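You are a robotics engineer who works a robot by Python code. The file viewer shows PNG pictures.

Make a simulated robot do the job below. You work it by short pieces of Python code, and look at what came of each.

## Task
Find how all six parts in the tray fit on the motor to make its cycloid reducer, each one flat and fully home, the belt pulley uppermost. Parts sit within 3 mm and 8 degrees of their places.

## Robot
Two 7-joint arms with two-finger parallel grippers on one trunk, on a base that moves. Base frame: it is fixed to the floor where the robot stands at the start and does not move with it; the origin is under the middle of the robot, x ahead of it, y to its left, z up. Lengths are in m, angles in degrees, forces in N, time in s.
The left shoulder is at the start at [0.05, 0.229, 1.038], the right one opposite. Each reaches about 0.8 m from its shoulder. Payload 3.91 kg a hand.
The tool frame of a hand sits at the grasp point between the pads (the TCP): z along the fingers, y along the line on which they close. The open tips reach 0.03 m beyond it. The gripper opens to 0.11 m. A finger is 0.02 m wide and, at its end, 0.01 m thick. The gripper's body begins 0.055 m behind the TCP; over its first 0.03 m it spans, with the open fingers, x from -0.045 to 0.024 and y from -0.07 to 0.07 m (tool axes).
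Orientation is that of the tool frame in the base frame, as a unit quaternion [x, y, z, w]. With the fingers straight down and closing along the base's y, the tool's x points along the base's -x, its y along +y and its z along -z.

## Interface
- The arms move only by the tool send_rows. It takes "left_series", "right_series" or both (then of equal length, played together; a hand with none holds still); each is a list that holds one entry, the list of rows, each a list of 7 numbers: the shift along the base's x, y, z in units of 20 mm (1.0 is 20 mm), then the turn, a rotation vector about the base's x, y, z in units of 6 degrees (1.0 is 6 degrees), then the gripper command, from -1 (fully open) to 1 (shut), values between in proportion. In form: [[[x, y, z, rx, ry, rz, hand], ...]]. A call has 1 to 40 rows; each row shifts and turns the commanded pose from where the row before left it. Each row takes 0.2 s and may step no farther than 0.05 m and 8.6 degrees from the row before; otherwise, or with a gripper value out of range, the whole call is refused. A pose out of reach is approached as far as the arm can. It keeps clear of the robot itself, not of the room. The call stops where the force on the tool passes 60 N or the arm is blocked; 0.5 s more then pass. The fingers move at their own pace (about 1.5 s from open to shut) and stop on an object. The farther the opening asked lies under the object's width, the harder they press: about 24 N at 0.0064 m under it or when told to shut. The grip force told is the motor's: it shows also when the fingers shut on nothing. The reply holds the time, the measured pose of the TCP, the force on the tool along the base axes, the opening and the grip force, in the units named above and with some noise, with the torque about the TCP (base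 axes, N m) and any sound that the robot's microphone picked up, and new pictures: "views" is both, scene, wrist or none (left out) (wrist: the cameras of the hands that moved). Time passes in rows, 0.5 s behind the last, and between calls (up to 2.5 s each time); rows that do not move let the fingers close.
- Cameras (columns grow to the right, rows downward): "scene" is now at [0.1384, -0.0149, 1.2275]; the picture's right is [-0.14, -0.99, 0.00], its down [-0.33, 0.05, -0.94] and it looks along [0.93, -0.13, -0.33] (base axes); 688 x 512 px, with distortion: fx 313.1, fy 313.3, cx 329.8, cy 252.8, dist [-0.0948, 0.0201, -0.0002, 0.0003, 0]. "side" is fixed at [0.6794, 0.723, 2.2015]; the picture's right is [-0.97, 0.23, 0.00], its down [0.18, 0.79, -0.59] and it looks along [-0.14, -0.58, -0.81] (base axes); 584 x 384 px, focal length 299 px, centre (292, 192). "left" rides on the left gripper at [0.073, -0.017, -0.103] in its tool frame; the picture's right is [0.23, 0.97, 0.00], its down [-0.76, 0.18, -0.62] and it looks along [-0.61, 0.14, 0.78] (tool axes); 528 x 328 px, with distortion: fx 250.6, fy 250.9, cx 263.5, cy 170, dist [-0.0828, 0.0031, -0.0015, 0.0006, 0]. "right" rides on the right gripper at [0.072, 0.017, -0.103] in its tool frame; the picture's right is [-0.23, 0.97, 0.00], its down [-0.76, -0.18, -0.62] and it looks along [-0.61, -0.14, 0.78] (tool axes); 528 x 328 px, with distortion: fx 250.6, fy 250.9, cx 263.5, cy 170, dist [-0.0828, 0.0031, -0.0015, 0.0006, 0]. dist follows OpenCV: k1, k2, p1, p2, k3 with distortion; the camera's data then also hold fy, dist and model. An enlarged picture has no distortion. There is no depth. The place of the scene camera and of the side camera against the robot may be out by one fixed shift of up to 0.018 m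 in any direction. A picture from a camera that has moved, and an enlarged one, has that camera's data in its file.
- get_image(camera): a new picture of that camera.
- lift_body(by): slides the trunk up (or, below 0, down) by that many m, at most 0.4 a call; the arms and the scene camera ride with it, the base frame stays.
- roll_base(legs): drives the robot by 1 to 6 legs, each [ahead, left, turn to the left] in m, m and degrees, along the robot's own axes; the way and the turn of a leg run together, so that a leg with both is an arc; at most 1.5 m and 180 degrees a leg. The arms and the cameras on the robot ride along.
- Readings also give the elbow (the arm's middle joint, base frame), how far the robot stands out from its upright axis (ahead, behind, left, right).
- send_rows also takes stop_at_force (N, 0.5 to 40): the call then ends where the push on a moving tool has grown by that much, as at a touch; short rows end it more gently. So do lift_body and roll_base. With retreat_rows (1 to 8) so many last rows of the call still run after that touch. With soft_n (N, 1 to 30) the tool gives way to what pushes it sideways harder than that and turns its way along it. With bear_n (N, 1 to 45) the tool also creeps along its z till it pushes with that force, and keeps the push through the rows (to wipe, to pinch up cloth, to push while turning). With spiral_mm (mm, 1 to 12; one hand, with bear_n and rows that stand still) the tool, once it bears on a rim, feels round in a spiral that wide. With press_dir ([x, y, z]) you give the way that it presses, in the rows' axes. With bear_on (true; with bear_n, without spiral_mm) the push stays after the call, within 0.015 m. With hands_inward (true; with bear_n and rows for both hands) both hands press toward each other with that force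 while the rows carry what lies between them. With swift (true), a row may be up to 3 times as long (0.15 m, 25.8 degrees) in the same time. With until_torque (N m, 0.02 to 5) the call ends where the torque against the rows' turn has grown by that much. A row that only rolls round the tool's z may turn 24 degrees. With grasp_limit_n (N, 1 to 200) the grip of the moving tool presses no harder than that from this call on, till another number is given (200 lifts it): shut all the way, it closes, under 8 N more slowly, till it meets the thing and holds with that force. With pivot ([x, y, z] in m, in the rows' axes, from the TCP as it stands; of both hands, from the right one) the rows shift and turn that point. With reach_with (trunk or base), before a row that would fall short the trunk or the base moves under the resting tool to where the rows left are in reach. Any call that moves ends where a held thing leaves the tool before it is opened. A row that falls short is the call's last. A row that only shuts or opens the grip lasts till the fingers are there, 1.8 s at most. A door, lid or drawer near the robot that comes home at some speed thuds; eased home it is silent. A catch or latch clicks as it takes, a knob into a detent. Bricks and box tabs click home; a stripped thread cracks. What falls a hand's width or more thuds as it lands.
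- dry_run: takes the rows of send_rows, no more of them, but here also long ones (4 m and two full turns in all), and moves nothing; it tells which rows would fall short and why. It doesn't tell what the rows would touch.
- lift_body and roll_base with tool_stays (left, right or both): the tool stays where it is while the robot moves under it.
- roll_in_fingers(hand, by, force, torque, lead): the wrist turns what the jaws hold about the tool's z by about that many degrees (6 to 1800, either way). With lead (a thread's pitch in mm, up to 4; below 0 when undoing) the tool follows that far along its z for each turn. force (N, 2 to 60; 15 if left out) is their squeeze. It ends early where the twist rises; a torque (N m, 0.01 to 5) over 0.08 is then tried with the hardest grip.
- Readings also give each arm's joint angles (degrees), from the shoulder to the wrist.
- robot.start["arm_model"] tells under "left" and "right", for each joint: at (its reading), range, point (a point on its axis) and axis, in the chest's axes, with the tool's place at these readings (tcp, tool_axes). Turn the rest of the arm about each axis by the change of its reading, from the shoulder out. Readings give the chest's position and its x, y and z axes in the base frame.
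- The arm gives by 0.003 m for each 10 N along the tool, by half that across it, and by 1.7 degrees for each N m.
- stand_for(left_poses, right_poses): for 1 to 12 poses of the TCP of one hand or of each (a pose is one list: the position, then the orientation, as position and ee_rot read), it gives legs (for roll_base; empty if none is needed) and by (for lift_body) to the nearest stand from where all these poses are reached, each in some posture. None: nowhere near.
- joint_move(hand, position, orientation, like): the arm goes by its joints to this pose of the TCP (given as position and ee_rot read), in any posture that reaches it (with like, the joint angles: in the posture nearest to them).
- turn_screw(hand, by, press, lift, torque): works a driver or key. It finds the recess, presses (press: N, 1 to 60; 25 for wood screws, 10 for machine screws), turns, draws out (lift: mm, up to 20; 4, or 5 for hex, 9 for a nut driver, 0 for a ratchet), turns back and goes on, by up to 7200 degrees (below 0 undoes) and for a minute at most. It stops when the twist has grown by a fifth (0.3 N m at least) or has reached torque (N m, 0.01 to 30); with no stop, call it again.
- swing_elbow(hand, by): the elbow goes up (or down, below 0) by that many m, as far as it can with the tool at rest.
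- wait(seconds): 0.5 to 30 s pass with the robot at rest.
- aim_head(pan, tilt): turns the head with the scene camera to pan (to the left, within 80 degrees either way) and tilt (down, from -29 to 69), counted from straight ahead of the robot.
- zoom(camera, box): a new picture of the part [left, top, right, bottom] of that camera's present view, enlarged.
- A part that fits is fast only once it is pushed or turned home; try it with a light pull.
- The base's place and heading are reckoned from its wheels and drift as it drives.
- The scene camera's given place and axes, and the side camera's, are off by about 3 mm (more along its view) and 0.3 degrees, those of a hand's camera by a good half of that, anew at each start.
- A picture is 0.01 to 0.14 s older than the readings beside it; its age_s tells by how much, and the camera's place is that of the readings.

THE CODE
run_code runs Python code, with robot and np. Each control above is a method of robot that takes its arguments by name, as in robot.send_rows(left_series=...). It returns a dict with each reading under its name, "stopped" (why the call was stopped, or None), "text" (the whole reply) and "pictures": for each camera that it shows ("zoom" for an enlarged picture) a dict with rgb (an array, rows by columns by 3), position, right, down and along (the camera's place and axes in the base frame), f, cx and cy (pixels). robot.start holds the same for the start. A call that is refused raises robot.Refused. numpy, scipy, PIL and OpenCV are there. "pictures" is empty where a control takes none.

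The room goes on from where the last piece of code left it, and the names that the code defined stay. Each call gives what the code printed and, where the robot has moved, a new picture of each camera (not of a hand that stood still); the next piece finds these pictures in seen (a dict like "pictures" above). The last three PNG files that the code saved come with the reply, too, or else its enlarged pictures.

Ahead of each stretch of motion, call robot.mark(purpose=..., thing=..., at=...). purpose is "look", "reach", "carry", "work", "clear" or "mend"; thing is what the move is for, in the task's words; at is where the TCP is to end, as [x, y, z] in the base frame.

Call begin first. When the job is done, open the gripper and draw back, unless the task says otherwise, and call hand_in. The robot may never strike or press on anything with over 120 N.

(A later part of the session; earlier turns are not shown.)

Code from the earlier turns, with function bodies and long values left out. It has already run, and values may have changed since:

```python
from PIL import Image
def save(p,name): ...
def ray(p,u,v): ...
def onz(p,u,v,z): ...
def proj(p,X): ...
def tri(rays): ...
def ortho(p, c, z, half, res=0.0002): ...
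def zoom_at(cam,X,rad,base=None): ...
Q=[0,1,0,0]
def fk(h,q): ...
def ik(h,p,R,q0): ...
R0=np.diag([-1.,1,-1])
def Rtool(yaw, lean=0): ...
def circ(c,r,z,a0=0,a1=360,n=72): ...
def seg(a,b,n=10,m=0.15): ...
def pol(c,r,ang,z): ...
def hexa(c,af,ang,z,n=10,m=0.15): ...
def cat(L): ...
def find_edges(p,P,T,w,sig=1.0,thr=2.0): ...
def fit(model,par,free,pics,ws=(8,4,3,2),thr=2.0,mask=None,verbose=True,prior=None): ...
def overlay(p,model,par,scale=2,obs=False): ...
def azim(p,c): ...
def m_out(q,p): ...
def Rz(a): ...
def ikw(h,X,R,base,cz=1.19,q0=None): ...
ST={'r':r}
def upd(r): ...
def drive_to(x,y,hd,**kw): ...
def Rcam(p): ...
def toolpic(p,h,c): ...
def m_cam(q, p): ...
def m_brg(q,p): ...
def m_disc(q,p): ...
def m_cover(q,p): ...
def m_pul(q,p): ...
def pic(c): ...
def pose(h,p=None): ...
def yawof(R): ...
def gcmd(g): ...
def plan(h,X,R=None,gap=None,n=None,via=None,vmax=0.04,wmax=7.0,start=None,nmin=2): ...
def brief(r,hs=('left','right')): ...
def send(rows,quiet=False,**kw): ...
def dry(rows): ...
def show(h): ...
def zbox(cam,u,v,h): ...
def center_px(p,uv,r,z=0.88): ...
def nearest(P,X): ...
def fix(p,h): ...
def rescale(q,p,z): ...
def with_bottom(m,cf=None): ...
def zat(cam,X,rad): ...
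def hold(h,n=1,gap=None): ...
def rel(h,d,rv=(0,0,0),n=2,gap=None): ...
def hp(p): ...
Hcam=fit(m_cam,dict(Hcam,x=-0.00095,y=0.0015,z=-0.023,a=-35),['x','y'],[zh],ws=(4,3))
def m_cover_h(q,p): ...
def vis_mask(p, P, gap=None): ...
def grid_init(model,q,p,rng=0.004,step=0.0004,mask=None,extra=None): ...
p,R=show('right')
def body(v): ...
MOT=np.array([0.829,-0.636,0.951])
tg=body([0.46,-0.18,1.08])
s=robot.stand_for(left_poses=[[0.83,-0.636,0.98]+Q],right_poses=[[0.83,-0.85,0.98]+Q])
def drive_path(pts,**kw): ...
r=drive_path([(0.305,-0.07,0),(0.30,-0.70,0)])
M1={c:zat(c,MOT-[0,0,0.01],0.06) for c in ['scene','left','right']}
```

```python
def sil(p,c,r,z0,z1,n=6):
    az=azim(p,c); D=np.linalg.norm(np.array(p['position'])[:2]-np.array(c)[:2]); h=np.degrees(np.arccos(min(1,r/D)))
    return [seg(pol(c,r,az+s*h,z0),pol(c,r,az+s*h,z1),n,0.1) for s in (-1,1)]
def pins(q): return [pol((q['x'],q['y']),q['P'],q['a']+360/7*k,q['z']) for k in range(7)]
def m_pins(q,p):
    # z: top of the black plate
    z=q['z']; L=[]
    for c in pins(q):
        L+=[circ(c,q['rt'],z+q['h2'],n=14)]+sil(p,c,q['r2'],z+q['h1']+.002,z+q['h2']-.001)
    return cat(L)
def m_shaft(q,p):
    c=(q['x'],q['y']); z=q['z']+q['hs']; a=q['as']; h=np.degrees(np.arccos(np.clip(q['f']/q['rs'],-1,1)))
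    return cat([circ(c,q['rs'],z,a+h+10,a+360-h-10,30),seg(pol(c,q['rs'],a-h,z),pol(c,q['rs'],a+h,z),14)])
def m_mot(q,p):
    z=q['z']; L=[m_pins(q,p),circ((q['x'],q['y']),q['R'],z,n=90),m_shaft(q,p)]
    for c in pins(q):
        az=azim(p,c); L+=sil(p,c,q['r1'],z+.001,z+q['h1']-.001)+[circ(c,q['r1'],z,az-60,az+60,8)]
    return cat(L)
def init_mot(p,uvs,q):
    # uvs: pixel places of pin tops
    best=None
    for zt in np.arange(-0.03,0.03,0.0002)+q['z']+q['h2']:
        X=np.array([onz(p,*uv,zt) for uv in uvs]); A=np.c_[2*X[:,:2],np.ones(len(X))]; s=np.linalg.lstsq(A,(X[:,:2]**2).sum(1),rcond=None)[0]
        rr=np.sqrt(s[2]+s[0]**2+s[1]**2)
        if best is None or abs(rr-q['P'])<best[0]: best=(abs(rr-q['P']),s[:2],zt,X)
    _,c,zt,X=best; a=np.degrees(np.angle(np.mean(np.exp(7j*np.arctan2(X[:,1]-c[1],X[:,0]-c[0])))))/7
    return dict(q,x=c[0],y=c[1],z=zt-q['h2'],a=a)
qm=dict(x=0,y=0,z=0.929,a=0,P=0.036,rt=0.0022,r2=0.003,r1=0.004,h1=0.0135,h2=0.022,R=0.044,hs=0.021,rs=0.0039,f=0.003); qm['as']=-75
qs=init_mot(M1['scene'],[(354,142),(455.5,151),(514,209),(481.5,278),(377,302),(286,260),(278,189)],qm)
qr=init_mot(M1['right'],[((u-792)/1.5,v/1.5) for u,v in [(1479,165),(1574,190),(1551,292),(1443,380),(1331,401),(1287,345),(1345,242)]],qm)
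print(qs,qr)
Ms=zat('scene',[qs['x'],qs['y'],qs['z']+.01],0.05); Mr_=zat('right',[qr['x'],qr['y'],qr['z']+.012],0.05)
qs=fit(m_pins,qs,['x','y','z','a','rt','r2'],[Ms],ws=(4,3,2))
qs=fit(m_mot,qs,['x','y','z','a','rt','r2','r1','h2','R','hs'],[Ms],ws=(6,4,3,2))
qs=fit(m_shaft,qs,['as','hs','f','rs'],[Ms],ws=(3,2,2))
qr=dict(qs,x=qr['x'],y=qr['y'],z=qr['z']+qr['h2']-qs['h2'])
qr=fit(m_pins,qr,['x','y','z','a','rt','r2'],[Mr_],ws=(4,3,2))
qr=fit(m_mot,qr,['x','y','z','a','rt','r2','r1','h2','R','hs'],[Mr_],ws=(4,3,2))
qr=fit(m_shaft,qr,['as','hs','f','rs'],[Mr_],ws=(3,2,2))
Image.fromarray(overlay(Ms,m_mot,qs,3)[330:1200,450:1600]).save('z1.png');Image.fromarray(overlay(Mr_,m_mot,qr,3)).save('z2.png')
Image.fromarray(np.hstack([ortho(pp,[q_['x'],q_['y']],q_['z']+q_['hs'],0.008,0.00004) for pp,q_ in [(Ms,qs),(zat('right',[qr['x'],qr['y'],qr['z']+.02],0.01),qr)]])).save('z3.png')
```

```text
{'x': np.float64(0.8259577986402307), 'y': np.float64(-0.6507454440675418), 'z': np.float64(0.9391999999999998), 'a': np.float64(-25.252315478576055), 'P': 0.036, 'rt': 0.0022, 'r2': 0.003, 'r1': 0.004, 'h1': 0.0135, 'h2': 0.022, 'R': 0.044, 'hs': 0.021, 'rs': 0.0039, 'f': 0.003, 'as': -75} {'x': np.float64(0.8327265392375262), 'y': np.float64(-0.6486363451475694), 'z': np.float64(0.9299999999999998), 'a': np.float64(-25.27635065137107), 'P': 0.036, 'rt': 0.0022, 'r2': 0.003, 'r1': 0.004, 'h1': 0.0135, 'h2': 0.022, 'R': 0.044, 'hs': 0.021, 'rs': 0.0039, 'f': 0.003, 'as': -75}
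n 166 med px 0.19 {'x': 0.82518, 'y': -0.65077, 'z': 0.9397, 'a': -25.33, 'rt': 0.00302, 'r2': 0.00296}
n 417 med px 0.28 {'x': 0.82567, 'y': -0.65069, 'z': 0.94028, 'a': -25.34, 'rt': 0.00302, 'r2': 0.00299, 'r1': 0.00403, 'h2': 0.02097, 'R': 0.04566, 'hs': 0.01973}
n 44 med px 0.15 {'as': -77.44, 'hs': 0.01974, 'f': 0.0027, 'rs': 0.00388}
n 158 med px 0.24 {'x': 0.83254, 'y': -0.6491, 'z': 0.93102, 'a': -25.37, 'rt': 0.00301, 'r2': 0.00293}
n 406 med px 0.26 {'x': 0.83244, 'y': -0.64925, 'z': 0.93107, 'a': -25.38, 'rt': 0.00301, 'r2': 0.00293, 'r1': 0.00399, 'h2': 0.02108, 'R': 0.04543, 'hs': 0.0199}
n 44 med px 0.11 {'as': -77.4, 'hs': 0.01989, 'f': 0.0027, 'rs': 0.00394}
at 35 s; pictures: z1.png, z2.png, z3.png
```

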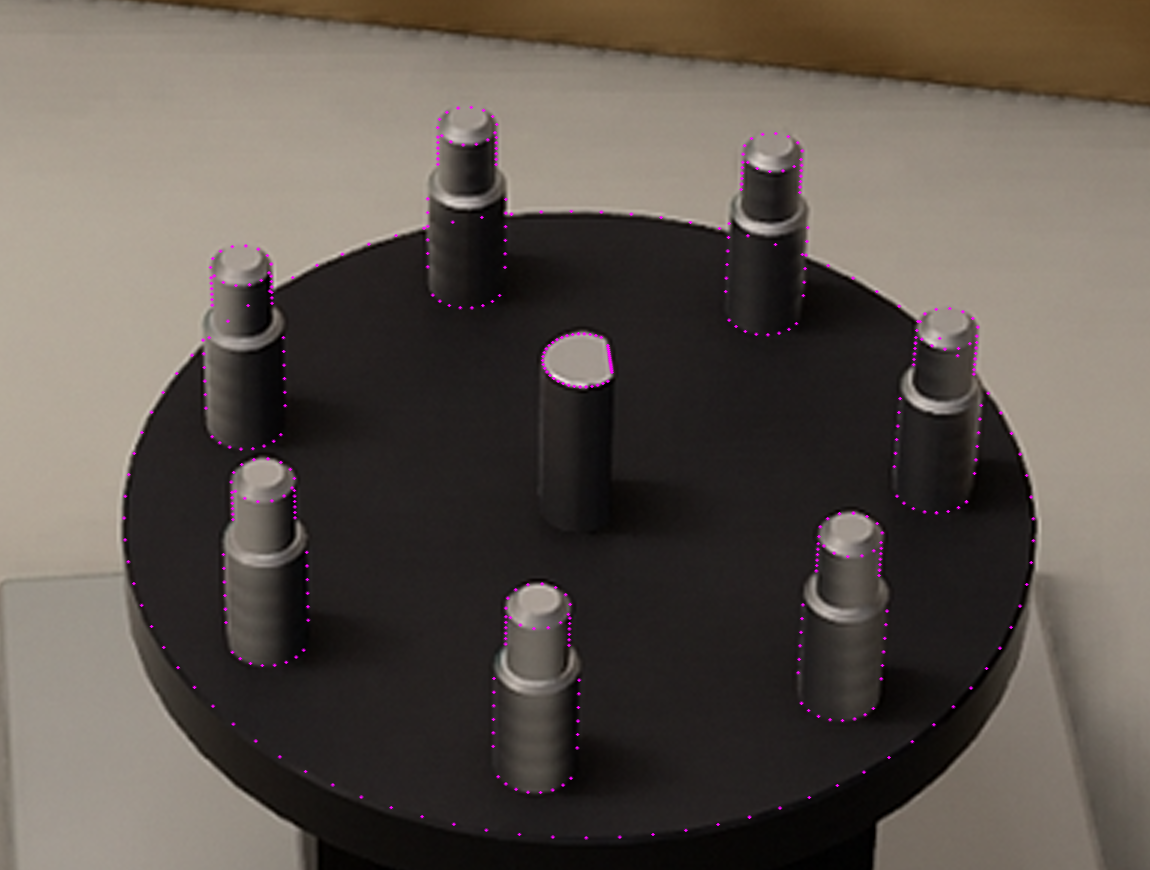

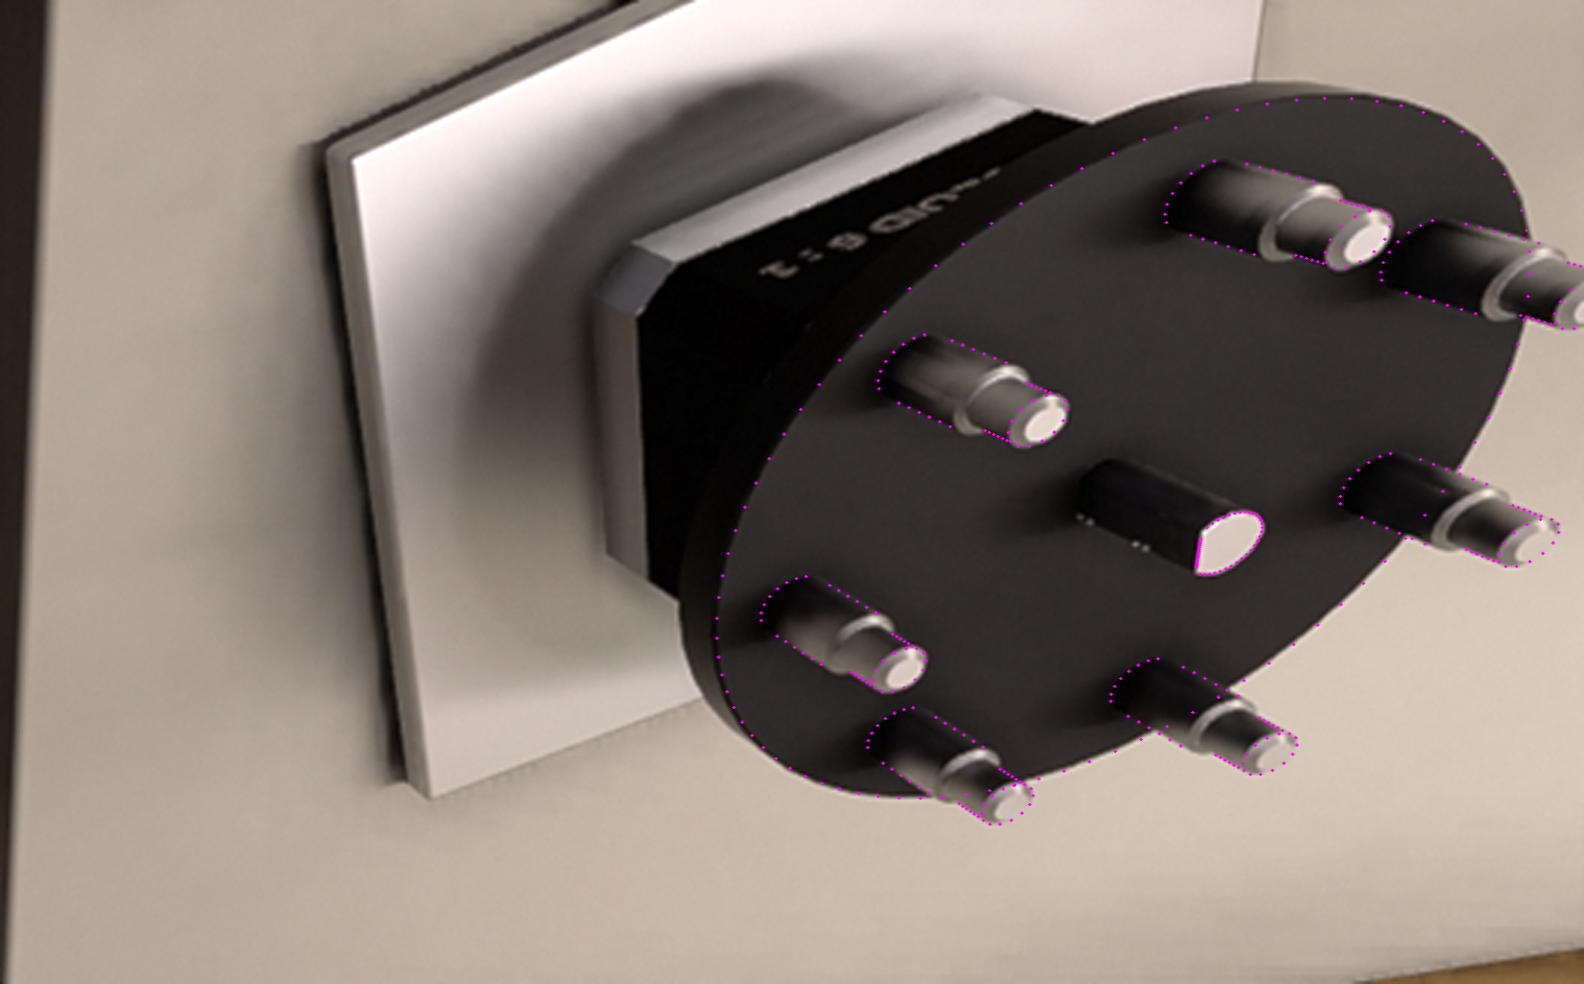

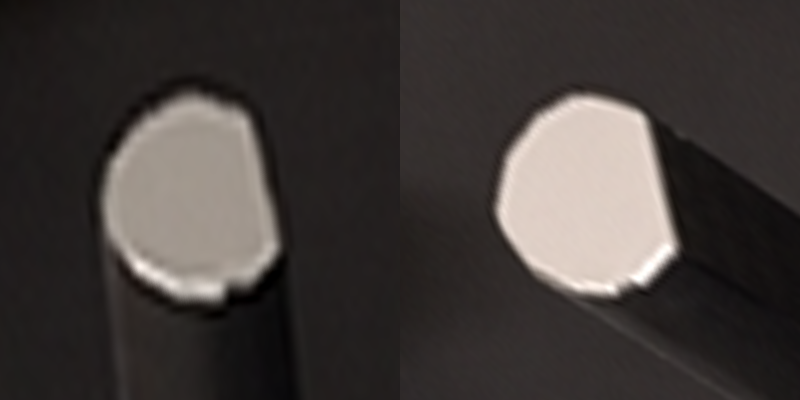

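```python
QM=dict(qr)
def place_pose(H,c,ztop,a=None,yaw=None):
    yaw=a-H['a'] if yaw is None else yaw
    return np.array([c[0],c[1],ztop])-Rz(yaw)@np.array([H['x'],H['y'],H['z']]),yaw
tg,yw=place_pose(Hcam,(qr['x'],qr['y']),qr['z']+0.020+0.008+0.012,a=-77.1); print(tg,yw)
for b in [(0.299,-0.705,0.2),(0.299,-0.64,0.2)]:
    print(ikw('left',tg,Rtool(yw),b,q0=r['left_joint angles']))
rows={'left':plan('left',tg,Rtool(yw),via=[[tg[0],tg[1]+0.02,1.08]],n=14)}
dry({'left':rows['left']+rel('left',[0,0,-0.033],n=2)});
```

```text
[ 0.8321 -0.651   0.9941] -42.099999999999994
(array([  98.3065,   14.544 , -104.5708,   72.8359,  -78.5033,   80.6151,
       -165.9752]), np.float64(5.2214282285438844e-08), np.float64(4.9623051775204616e-05), array([ 0.6504, -0.4157,  1.2291]))
(array([  97.2126,    3.5496, -103.787 ,   63.315 ,  -77.4627,   81.4741,
       -164.3369]), np.float64(8.236479279165202e-08), np.float64(8.07005539305329e-05), array([ 0.6569, -0.41  ,  1.2243]))
dry: every row is in reach
at 35 s; pictures: scene, side
```

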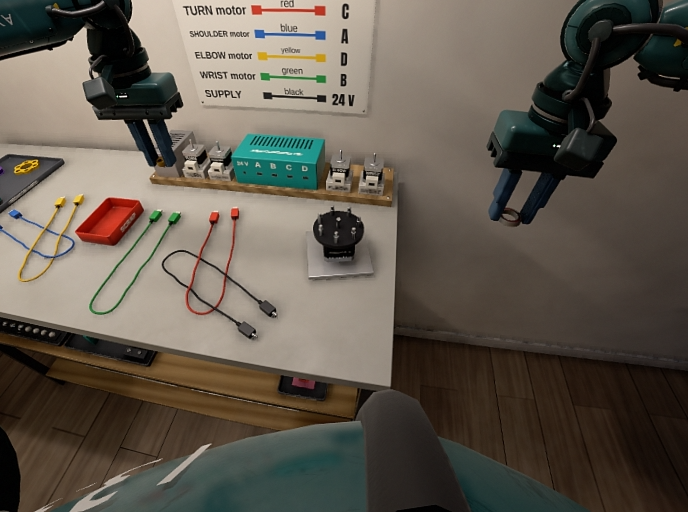

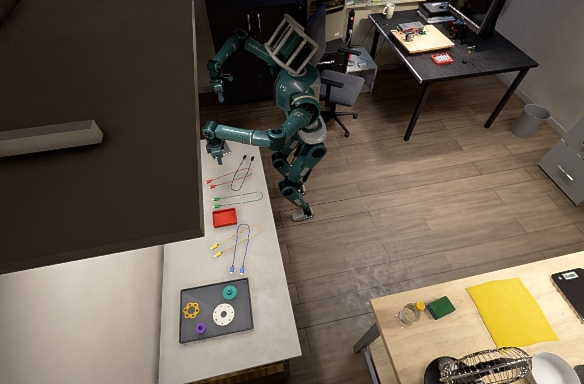

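```python
tg,yw=place_pose(Hcam,(qr['x'],qr['y']),qr['z']+0.020+0.008+0.006,a=-77.1)
robot.mark(purpose='carry',thing='eccentric cam onto the motor shaft',at=[float(tg[0]),float(tg[1]),float(tg[2]-0.026)])
r=send({'left':plan('left',tg,Rtool(yw),via=[[tg[0],tg[1]+0.02,1.08]],n=14)}); p,R=show('left')
def toH(q,h,pR=None):
    p,R=pR or pose(h); A=R@R0.T; X=A.T@(np.array([q['x'],q['y'],q['z']])-p); y=yawof(R)
    o=dict(q,x=X[0],y=X[1],z=X[2])
    for k in ('a','as'):
        if k in o: o[k]-=y
    return o
def toW(q,h,pR=None):
    p,R=pR or pose(h); A=R@R0.T; X=A@np.array([q['x'],q['y'],q['z']])+p; y=yawof(R)
    o=dict(q,x=X[0],y=X[1],z=X[2])
    for k in ('a','as'):
        if k in o: o[k]+=y
    return o
Ml=zat('left',[qr['x'],qr['y'],qr['z']+.012],0.05)
ql=grid_init(m_mot,QM,Ml,0.003,0.0004,vis_mask)
ql=fit(m_mot,ql,['x','y','z','a'],[Ml],ws=(3,2,2),mask=vis_mask)
zc=fix(zbox('left',263,127,27),'left')
Hc2=fit(m_cam,Hcam,['x','y'],[hp(zc)],ws=(4,3))
Wc=toW(Hc2,'left'); print('cam hole',Wc['x'],Wc['y'],Wc['z'],Wc['a'],'err mm',1000*(Wc['x']-ql['x']),1000*(Wc['y']-ql['y']),'gap',1000*(Wc['z']-0.008-ql['z']-ql['hs']))
Image.fromarray(overlay(Ml,m_mot,ql,3)).save('z1.png')
Ms=zat('scene',[qs['x'],qs['y'],qs['z']+.015],0.05); Mr_=zat('right',[qr['x'],qr['y'],qr['z']+.02],0.035)
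Image.fromarray(overlay(Ms,m_mot,qs,2)).save('z2.png');Image.fromarray(overlay(Mr_,m_mot,qr,3)).save('z3.png')
```

```text
t 37.8 stopped: None
  left [0.8316, -0.6491, 0.9884] F [0.6, -0.5, -0.3] T [0.01, -0.01, -0.02] gap 0.0188 24.1 q [98.2, 14.9, -105.1, 73.2, -78.3, 80.1, -166.1]
  > left joints allow a turn about the tool's z of: [0.0, -350.0]
  > stops so far: 1
left tcp [ 0.831  -0.6505  0.988 ] yaw -42.06 z axis [-0.0022  0.0005 -1.    ]
n 250 med px 0.47 {'x': 0.83088, 'y': -0.65132, 'z': 0.93104, 'a': -25.26}
n 99 med px 0.57 {'x': -0.00092, 'y': 0.00156}
cam hole 0.8313090149449359 -0.6487579302665684 0.9650364317133646 -77.05515137662897 err mm 0.4261008679210532 2.5627508176178093 gap 6.111106890939206
at 38 s; pictures: scene, left, side, z1.png, z2.png, z3.png
```

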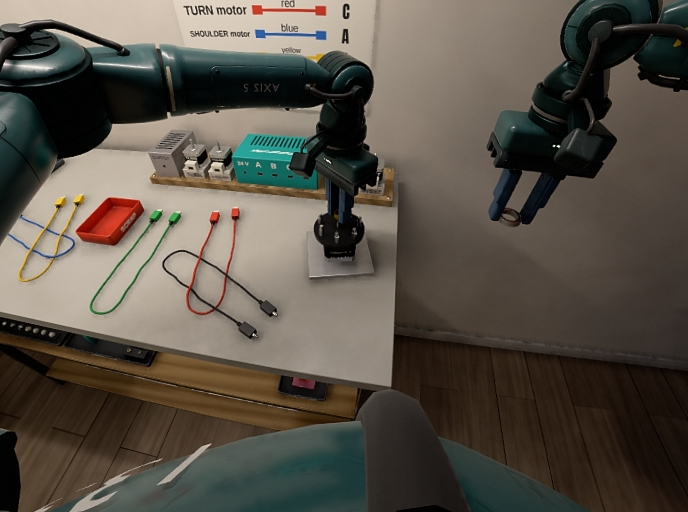

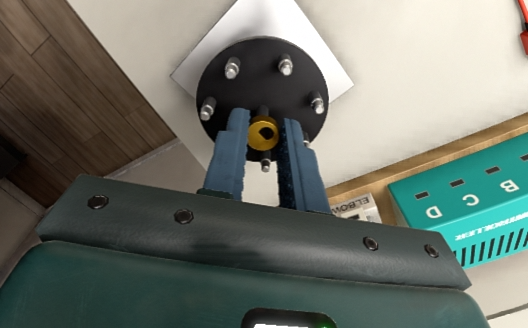

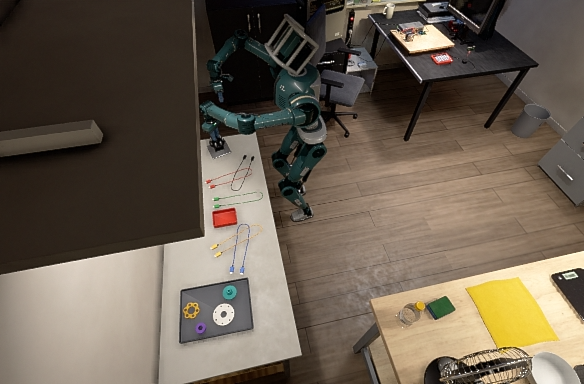

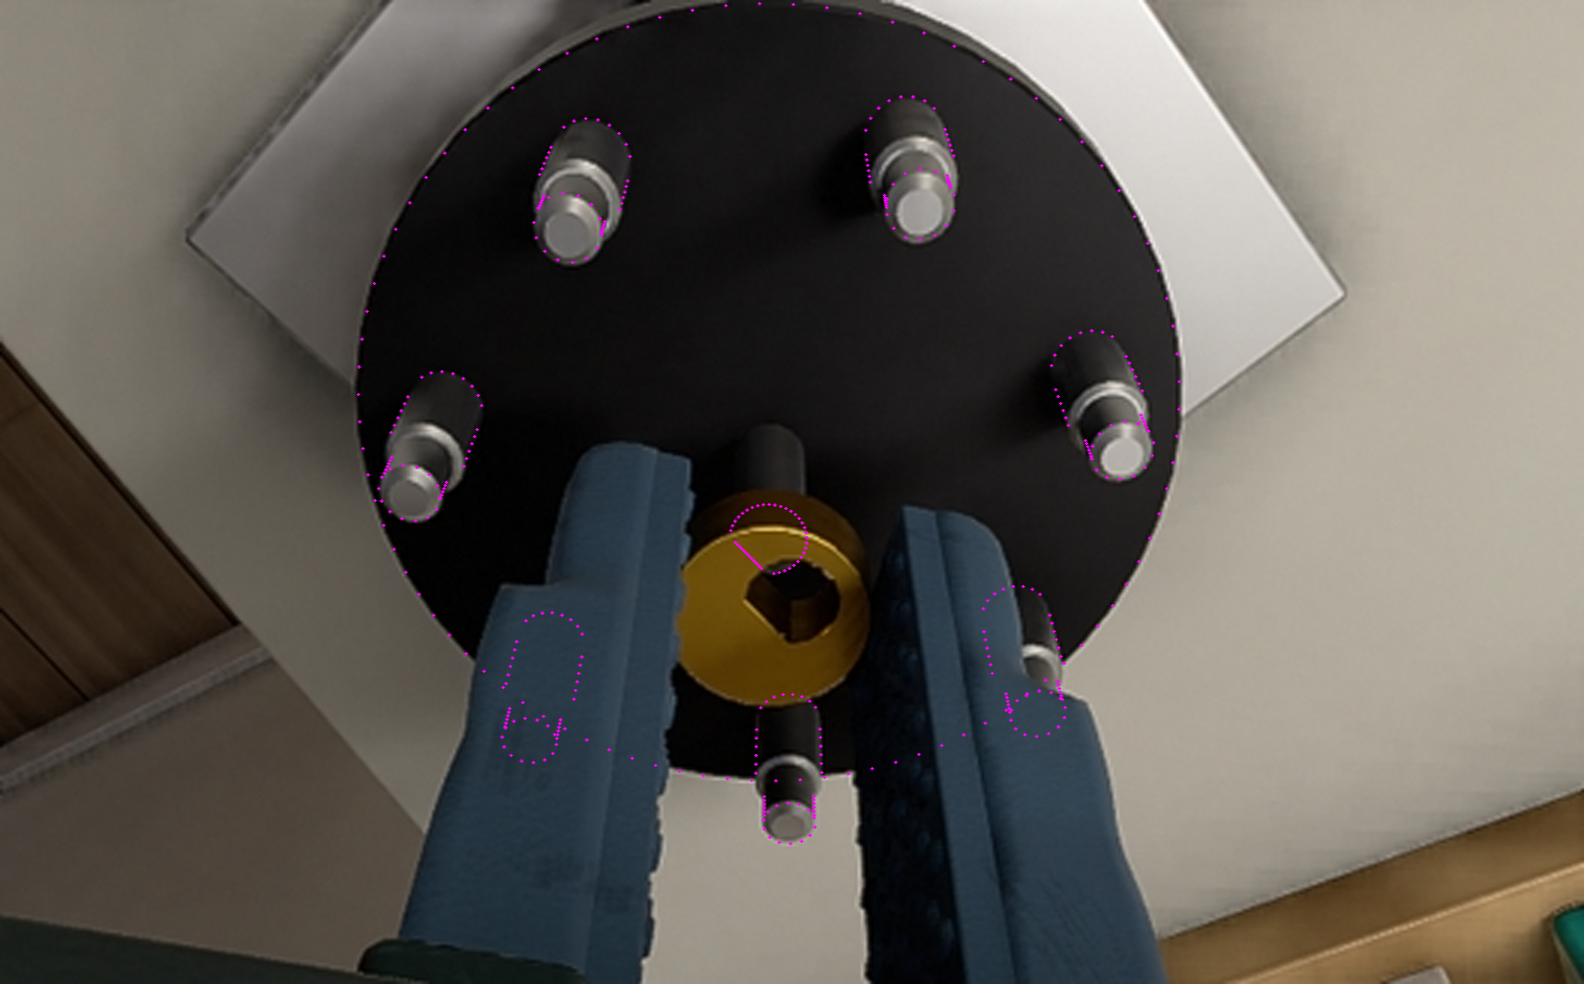

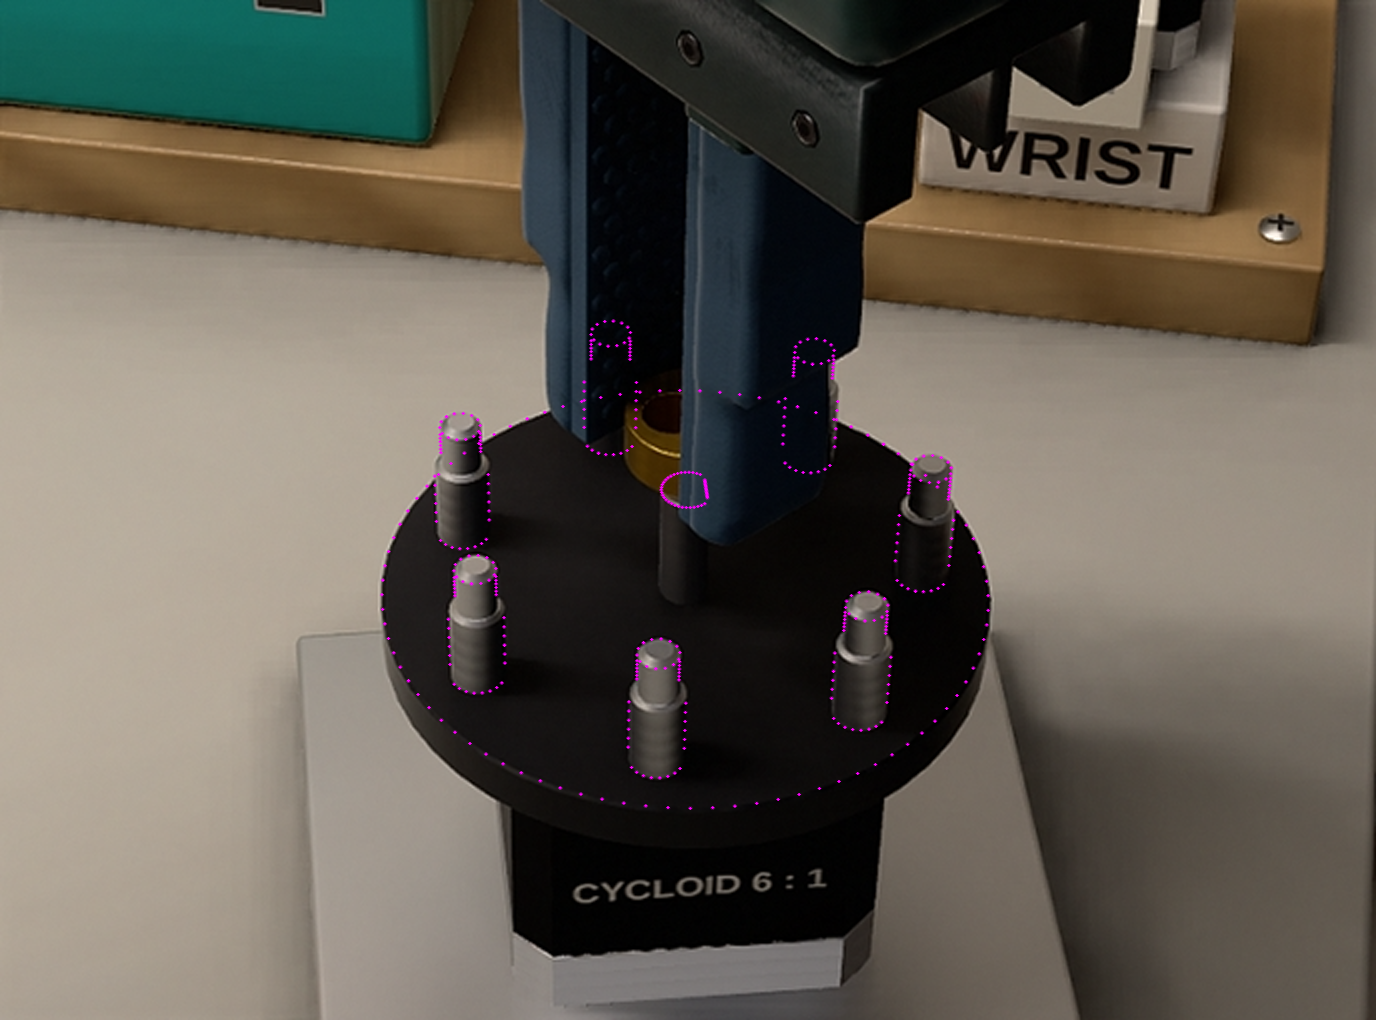

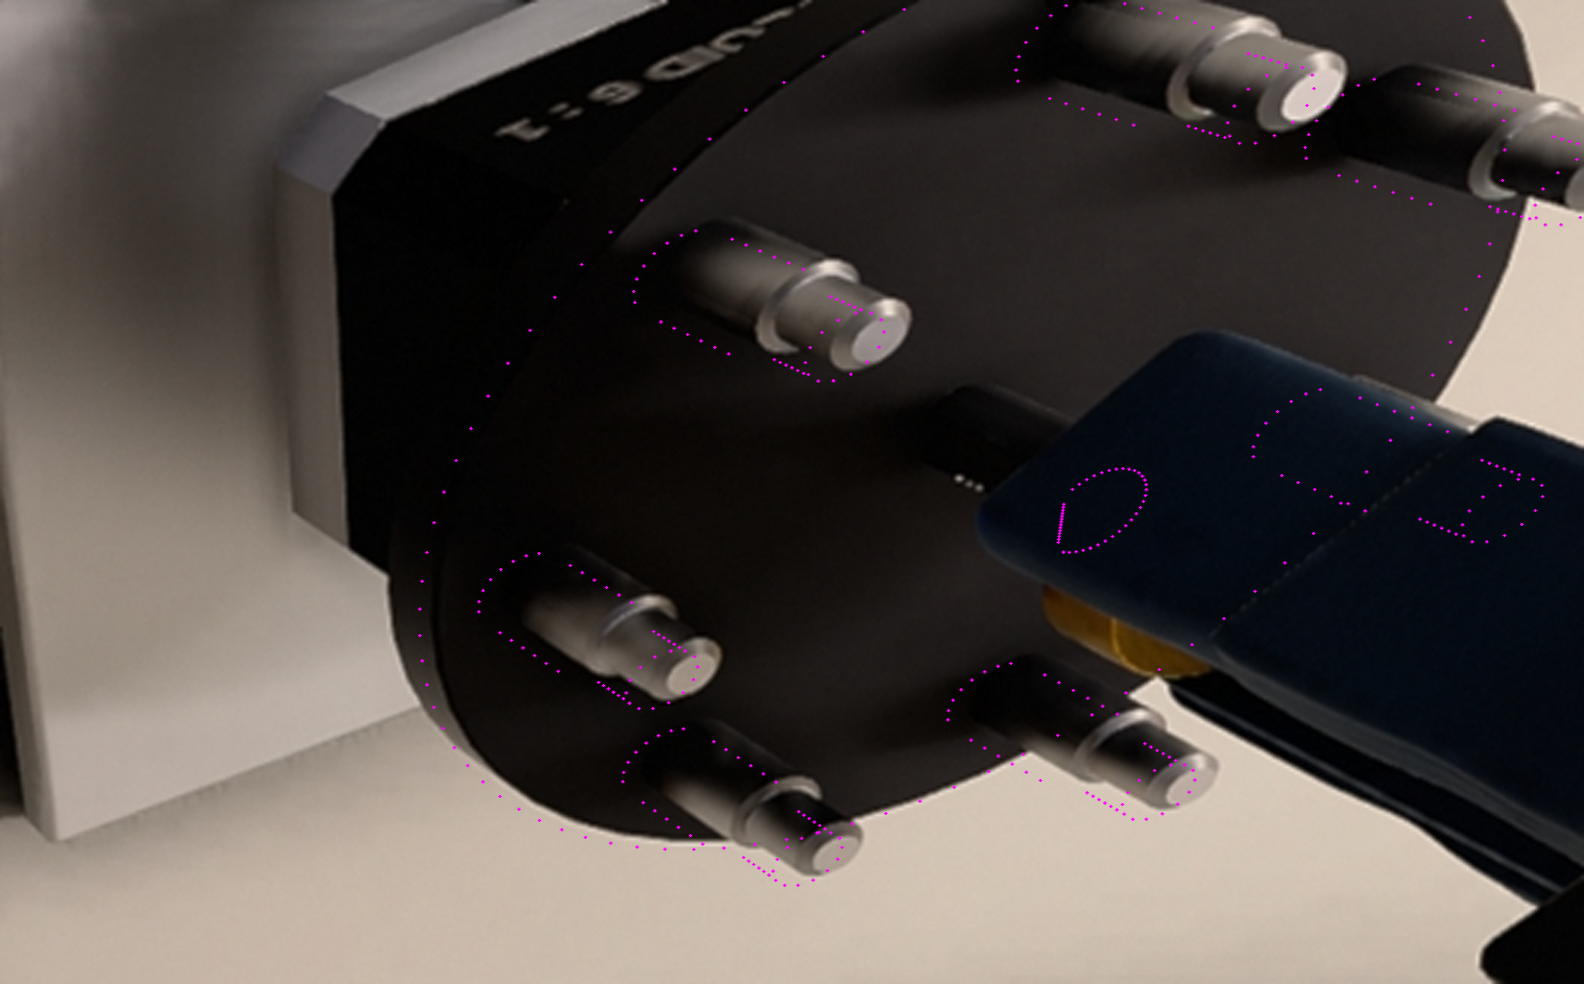

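```python
def m_tops(q,p):
    L=[]
    for c in pins(q): L+=[circ(c,q['rt'],q['z']+q['h2'],n=20),circ(c,q['rf'],q['z']+q['h3'],n=16)]
    return cat(L)
def m_mot2(q,p): return cat([m_tops(q,p),circ((q['x'],q['y']),q['R'],q['z'],n=120)])
ql=dict(ql,rf=0.002,h3=0.022,h2=0.021)
ql=fit(m_mot2,ql,['x','y','z','a','rt','rf','h3','h2','R'],[Ml],ws=(3,2,2),mask=vis_mask)
ql2=fit(m_tops,ql,['x','y','z','a','rt','rf'],[Ml],ws=(2,2),mask=vis_mask)
QM=dict(ql)
def see_motor(h,q0=None,model=None,mask=None,rng=0.003):
    q0=q0 or QM; model=model or m_mot2; mask=mask or vis_mask
    z=zat(h,[q0['x'],q0['y'],q0['z']+.012],0.053)
    q=grid_init(model,q0,z,rng,0.0003,mask)
    q=fit(model,q,['x','y','z','a'],[z],ws=(3,3,2,2),mask=mask)
    return q,z
def cam_err():
    q,z=see_motor('left')
    zc=fix(zbox('left',263,127,27),'left'); Hc2=fit(m_cam,Hcam,['x','y'],[hp(zc)],ws=(4,3)); Wc=toW(Hc2,'left')
    e=np.array([Wc['x']-q['x'],Wc['y']-q['y'],Wc['z']-0.008-q['z']]); print('err mm',e*1000,'angle',Wc['a']-(q['a']-360/7))
    Image.fromarray(np.vstack([overlay(z,m_mot2,q,2),overlay(zc,m_shaft,q,2)])).save('z1.png')
    return e
e=cam_err()
r=send({'left':rel('left',[-e[0],-e[1],0.0215-e[2]],n=3)+hold('left')})
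e=cam_err()
```

```text
n 234 med px 0.19 {'x': 0.8313, 'y': -0.65156, 'z': 0.92951, 'a': -25.25, 'rt': 0.00297, 'rf': 0.00204, 'h3': 0.02318, 'h2': 0.02173, 'R': 0.04599}
n 157 med px 0.22 {'x': 0.83129, 'y': -0.65157, 'z': 0.92951, 'a': -25.27, 'rt': 0.00297, 'rf': 0.00204}
n 241 med px 0.20 {'x': 0.83129, 'y': -0.65157, 'z': 0.92951, 'a': -25.27}
n 99 med px 0.55 {'x': -0.00092, 'y': 0.00156}
err mm [ 0.0225  2.8135 27.5265] angle -0.3606554634191781
t 38.8 stopped: None
  left [0.8328, -0.6532, 0.9827] F [0.3, 0.2, -0.1] T [0.02, 0.02, 0.03] gap 0.0188 24.1 q [97.6, 14.3, -105.2, 72.5, -78.7, 79.6, -166.0]
  > left joints allow a turn about the tool's z of: [0.0, -350.0]
  > stops so far: 1
n 239 med px 0.18 {'x': 0.83087, 'y': -0.65117, 'z': 0.92983, 'a': -25.31}
n 99 med px 0.68 {'x': -0.00091, 'y': 0.00157}
err mm [ 1.0544 -0.3705 21.6338] angle -0.2755660161044631
at 39 s; pictures: scene, left, side, z1.png
```

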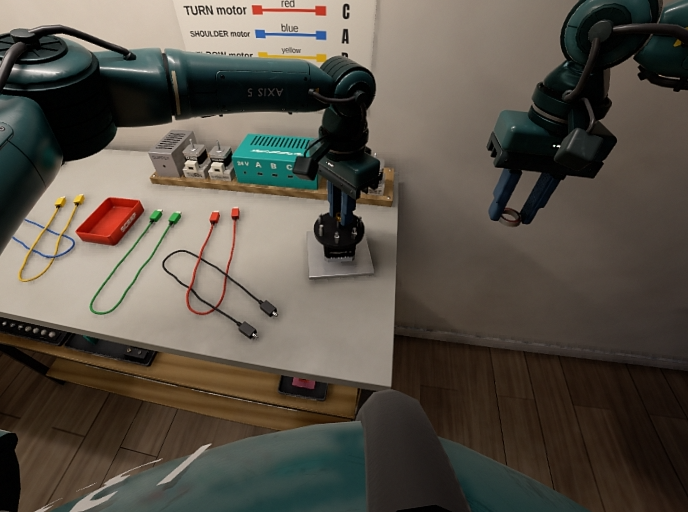

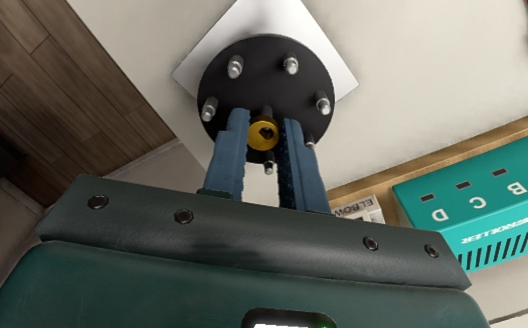

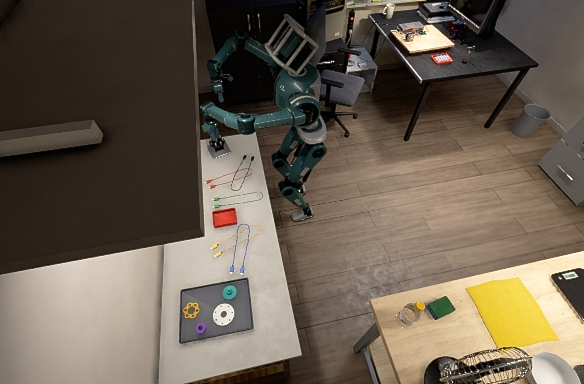

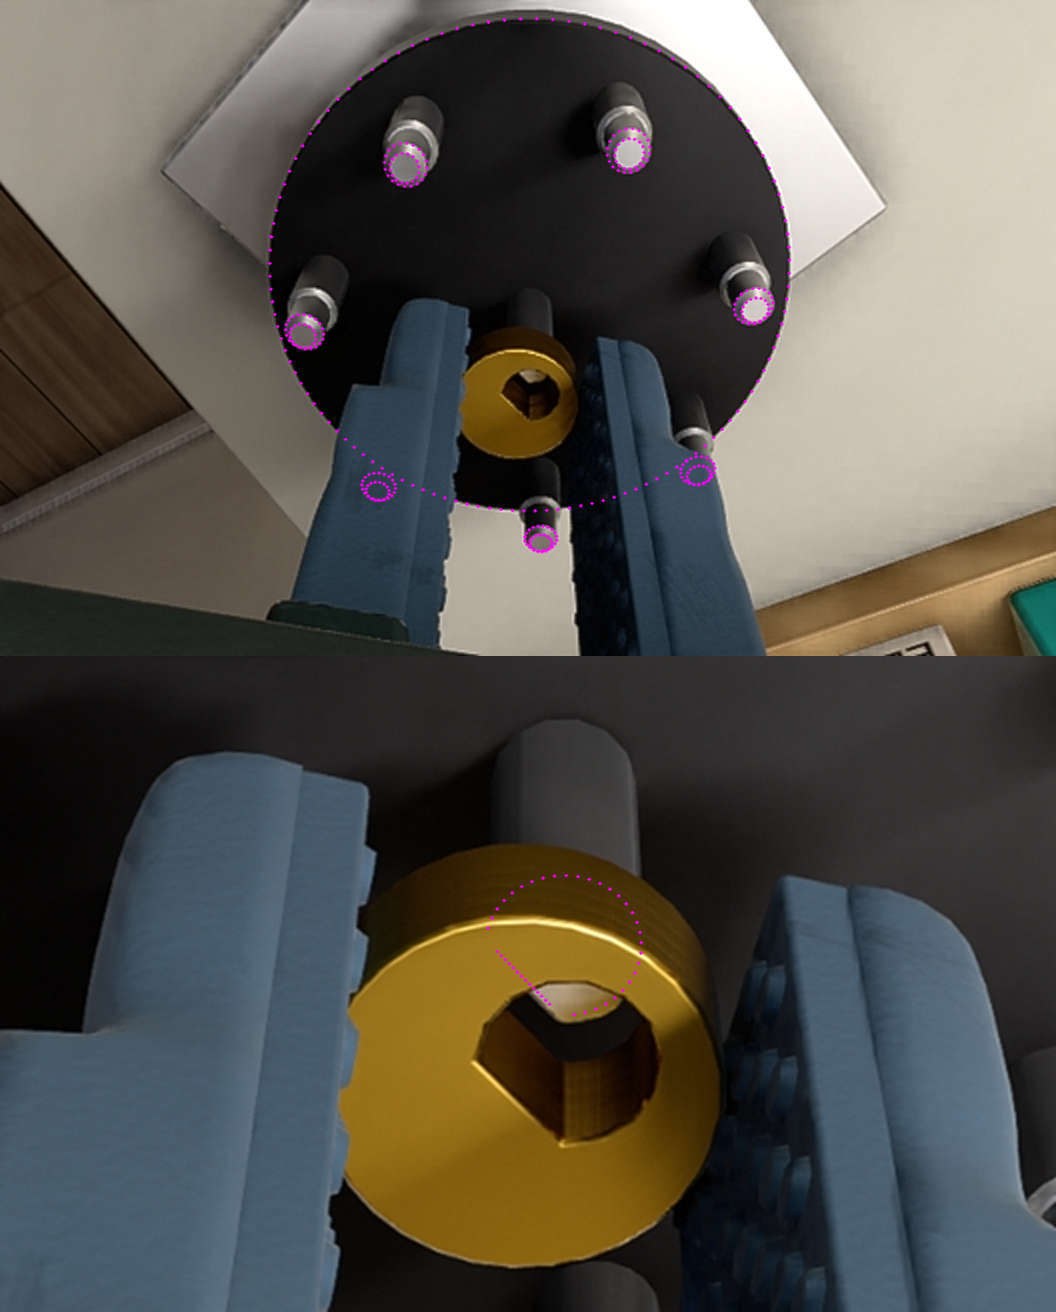

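```python
QM['hs']=0.0206
rows=rel('left',[-e[0],-e[1],0],rv=[0,0,0.2],n=1)+hold('left')+rel('left',[0,0,-0.004],n=2)+rel('left',[0,0,-0.016],n=4)
r=send({'left':rows},stop_at_force=5)
e=cam_err()
```

```text
t 40.9 stopped: None
  left [0.8319, -0.6518, 0.964] F [0.7, 0.2, -0.8] T [0.0, 0.03, -0.01] gap 0.0188 24.3 q [95.8, 14.2, -106.0, 72.7, -80.0, 77.8, -165.6]
  > left joints allow a turn about the tool's z of: [0.0, -350.0]
  > stops so far: 1
n 233 med px 0.19 {'x': 0.83179, 'y': -0.65158, 'z': 0.93013, 'a': -25.21}
n 89 med px 0.63 {'x': -0.00094, 'y': 0.00159}
err mm [-0.4992  0.0956  2.129 ] angle -0.29396915555422254
at 41 s; pictures: scene, left, side, z1.png
```

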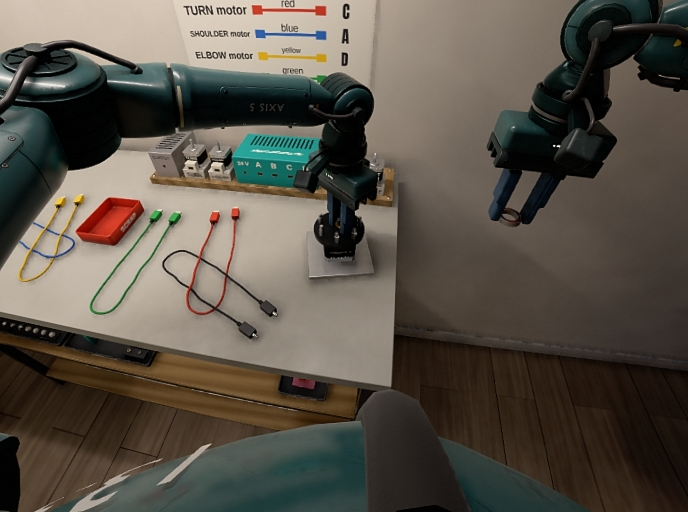

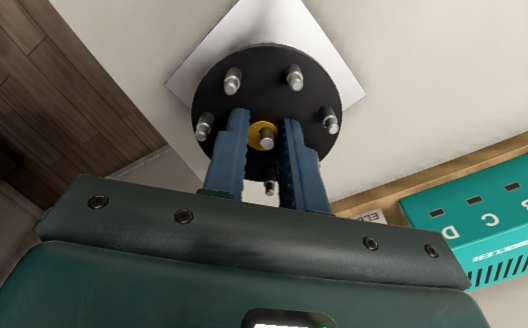

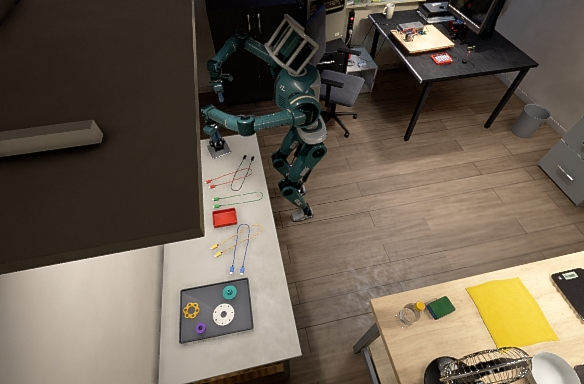

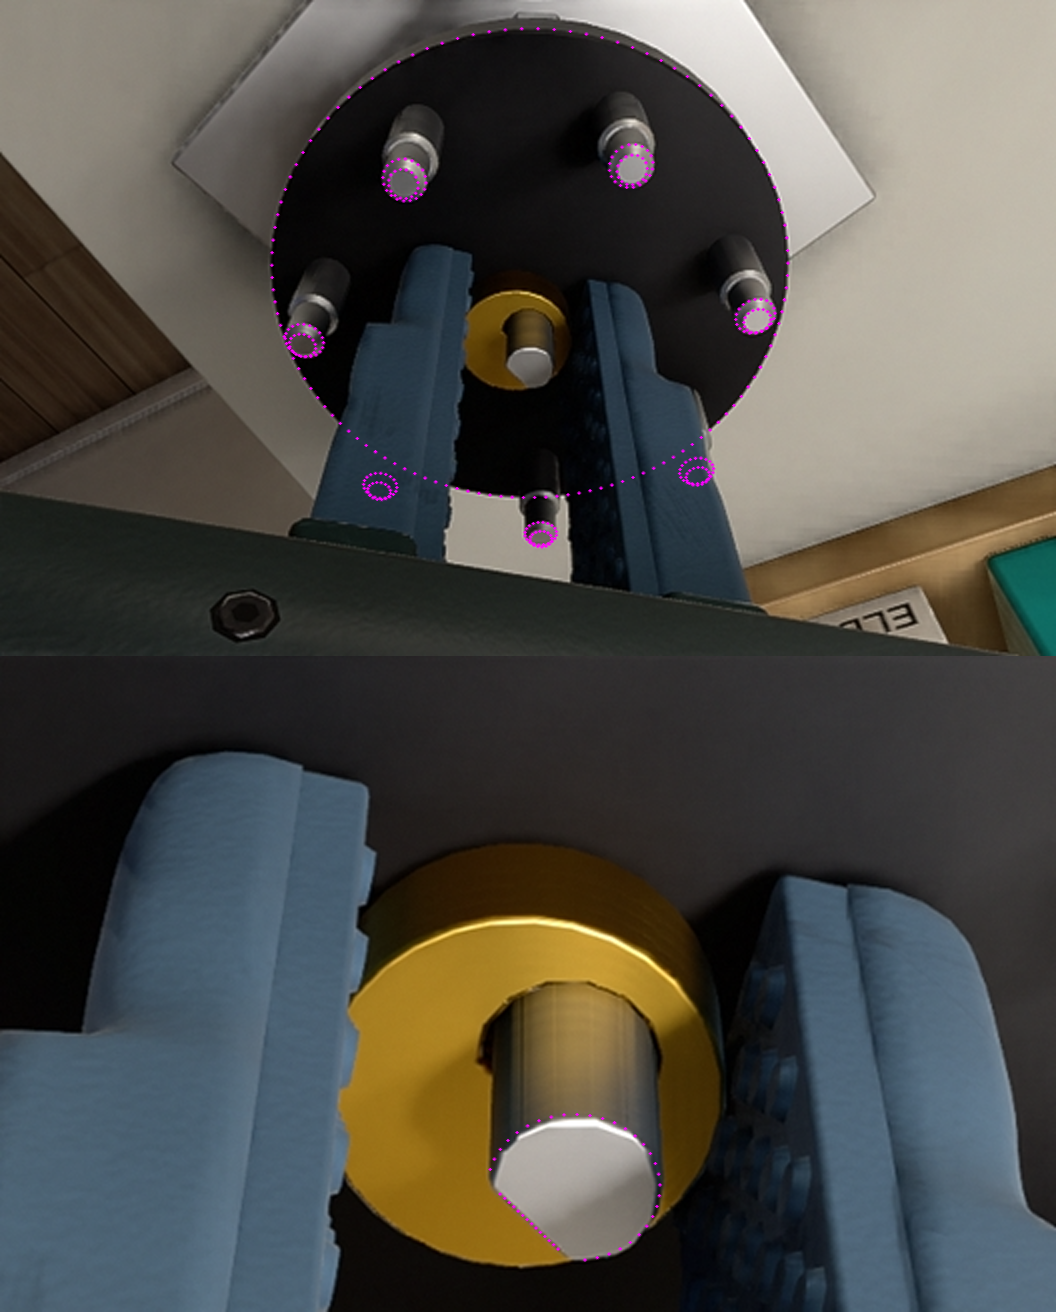

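```python
p,R=pose('left')
robot.mark(purpose='work',thing='press the eccentric cam home',at=[float(p[0]),float(p[1]),float(p[2]-0.002)])
r=send({'left':rel('left',[0.0003,0,0],n=1)+hold('left',4)},bear_n=12)
e=cam_err()
```

```text
t 42.1 stopped: None
  left [0.8293, -0.6526, 0.9635] F [-0.8, 1.7, 10.8] T [0.05, 0.04, -0.03] gap 0.0188 24.4 q [95.6, 14.1, -106.0, 72.5, -80.2, 77.7, -165.6]
  > left_mean force: [-1.61, 1.91, 12.08]
  > right_mean force: [-0.2, -0.1, -0.3]
  > left joints allow a turn about the tool's z of: [0.0, -350.0]
  > stops so far: 1
n 229 med px 0.24 {'x': 0.83134, 'y': -0.65033, 'z': 0.92975, 'a': -25.32}
n 85 med px 0.49 {'x': -0.00086, 'y': 0.00156}
err mm [-0.3854 -0.0831  1.286 ] angle -0.2446270684955465
at 42 s; pictures: scene, side, z1.png
```

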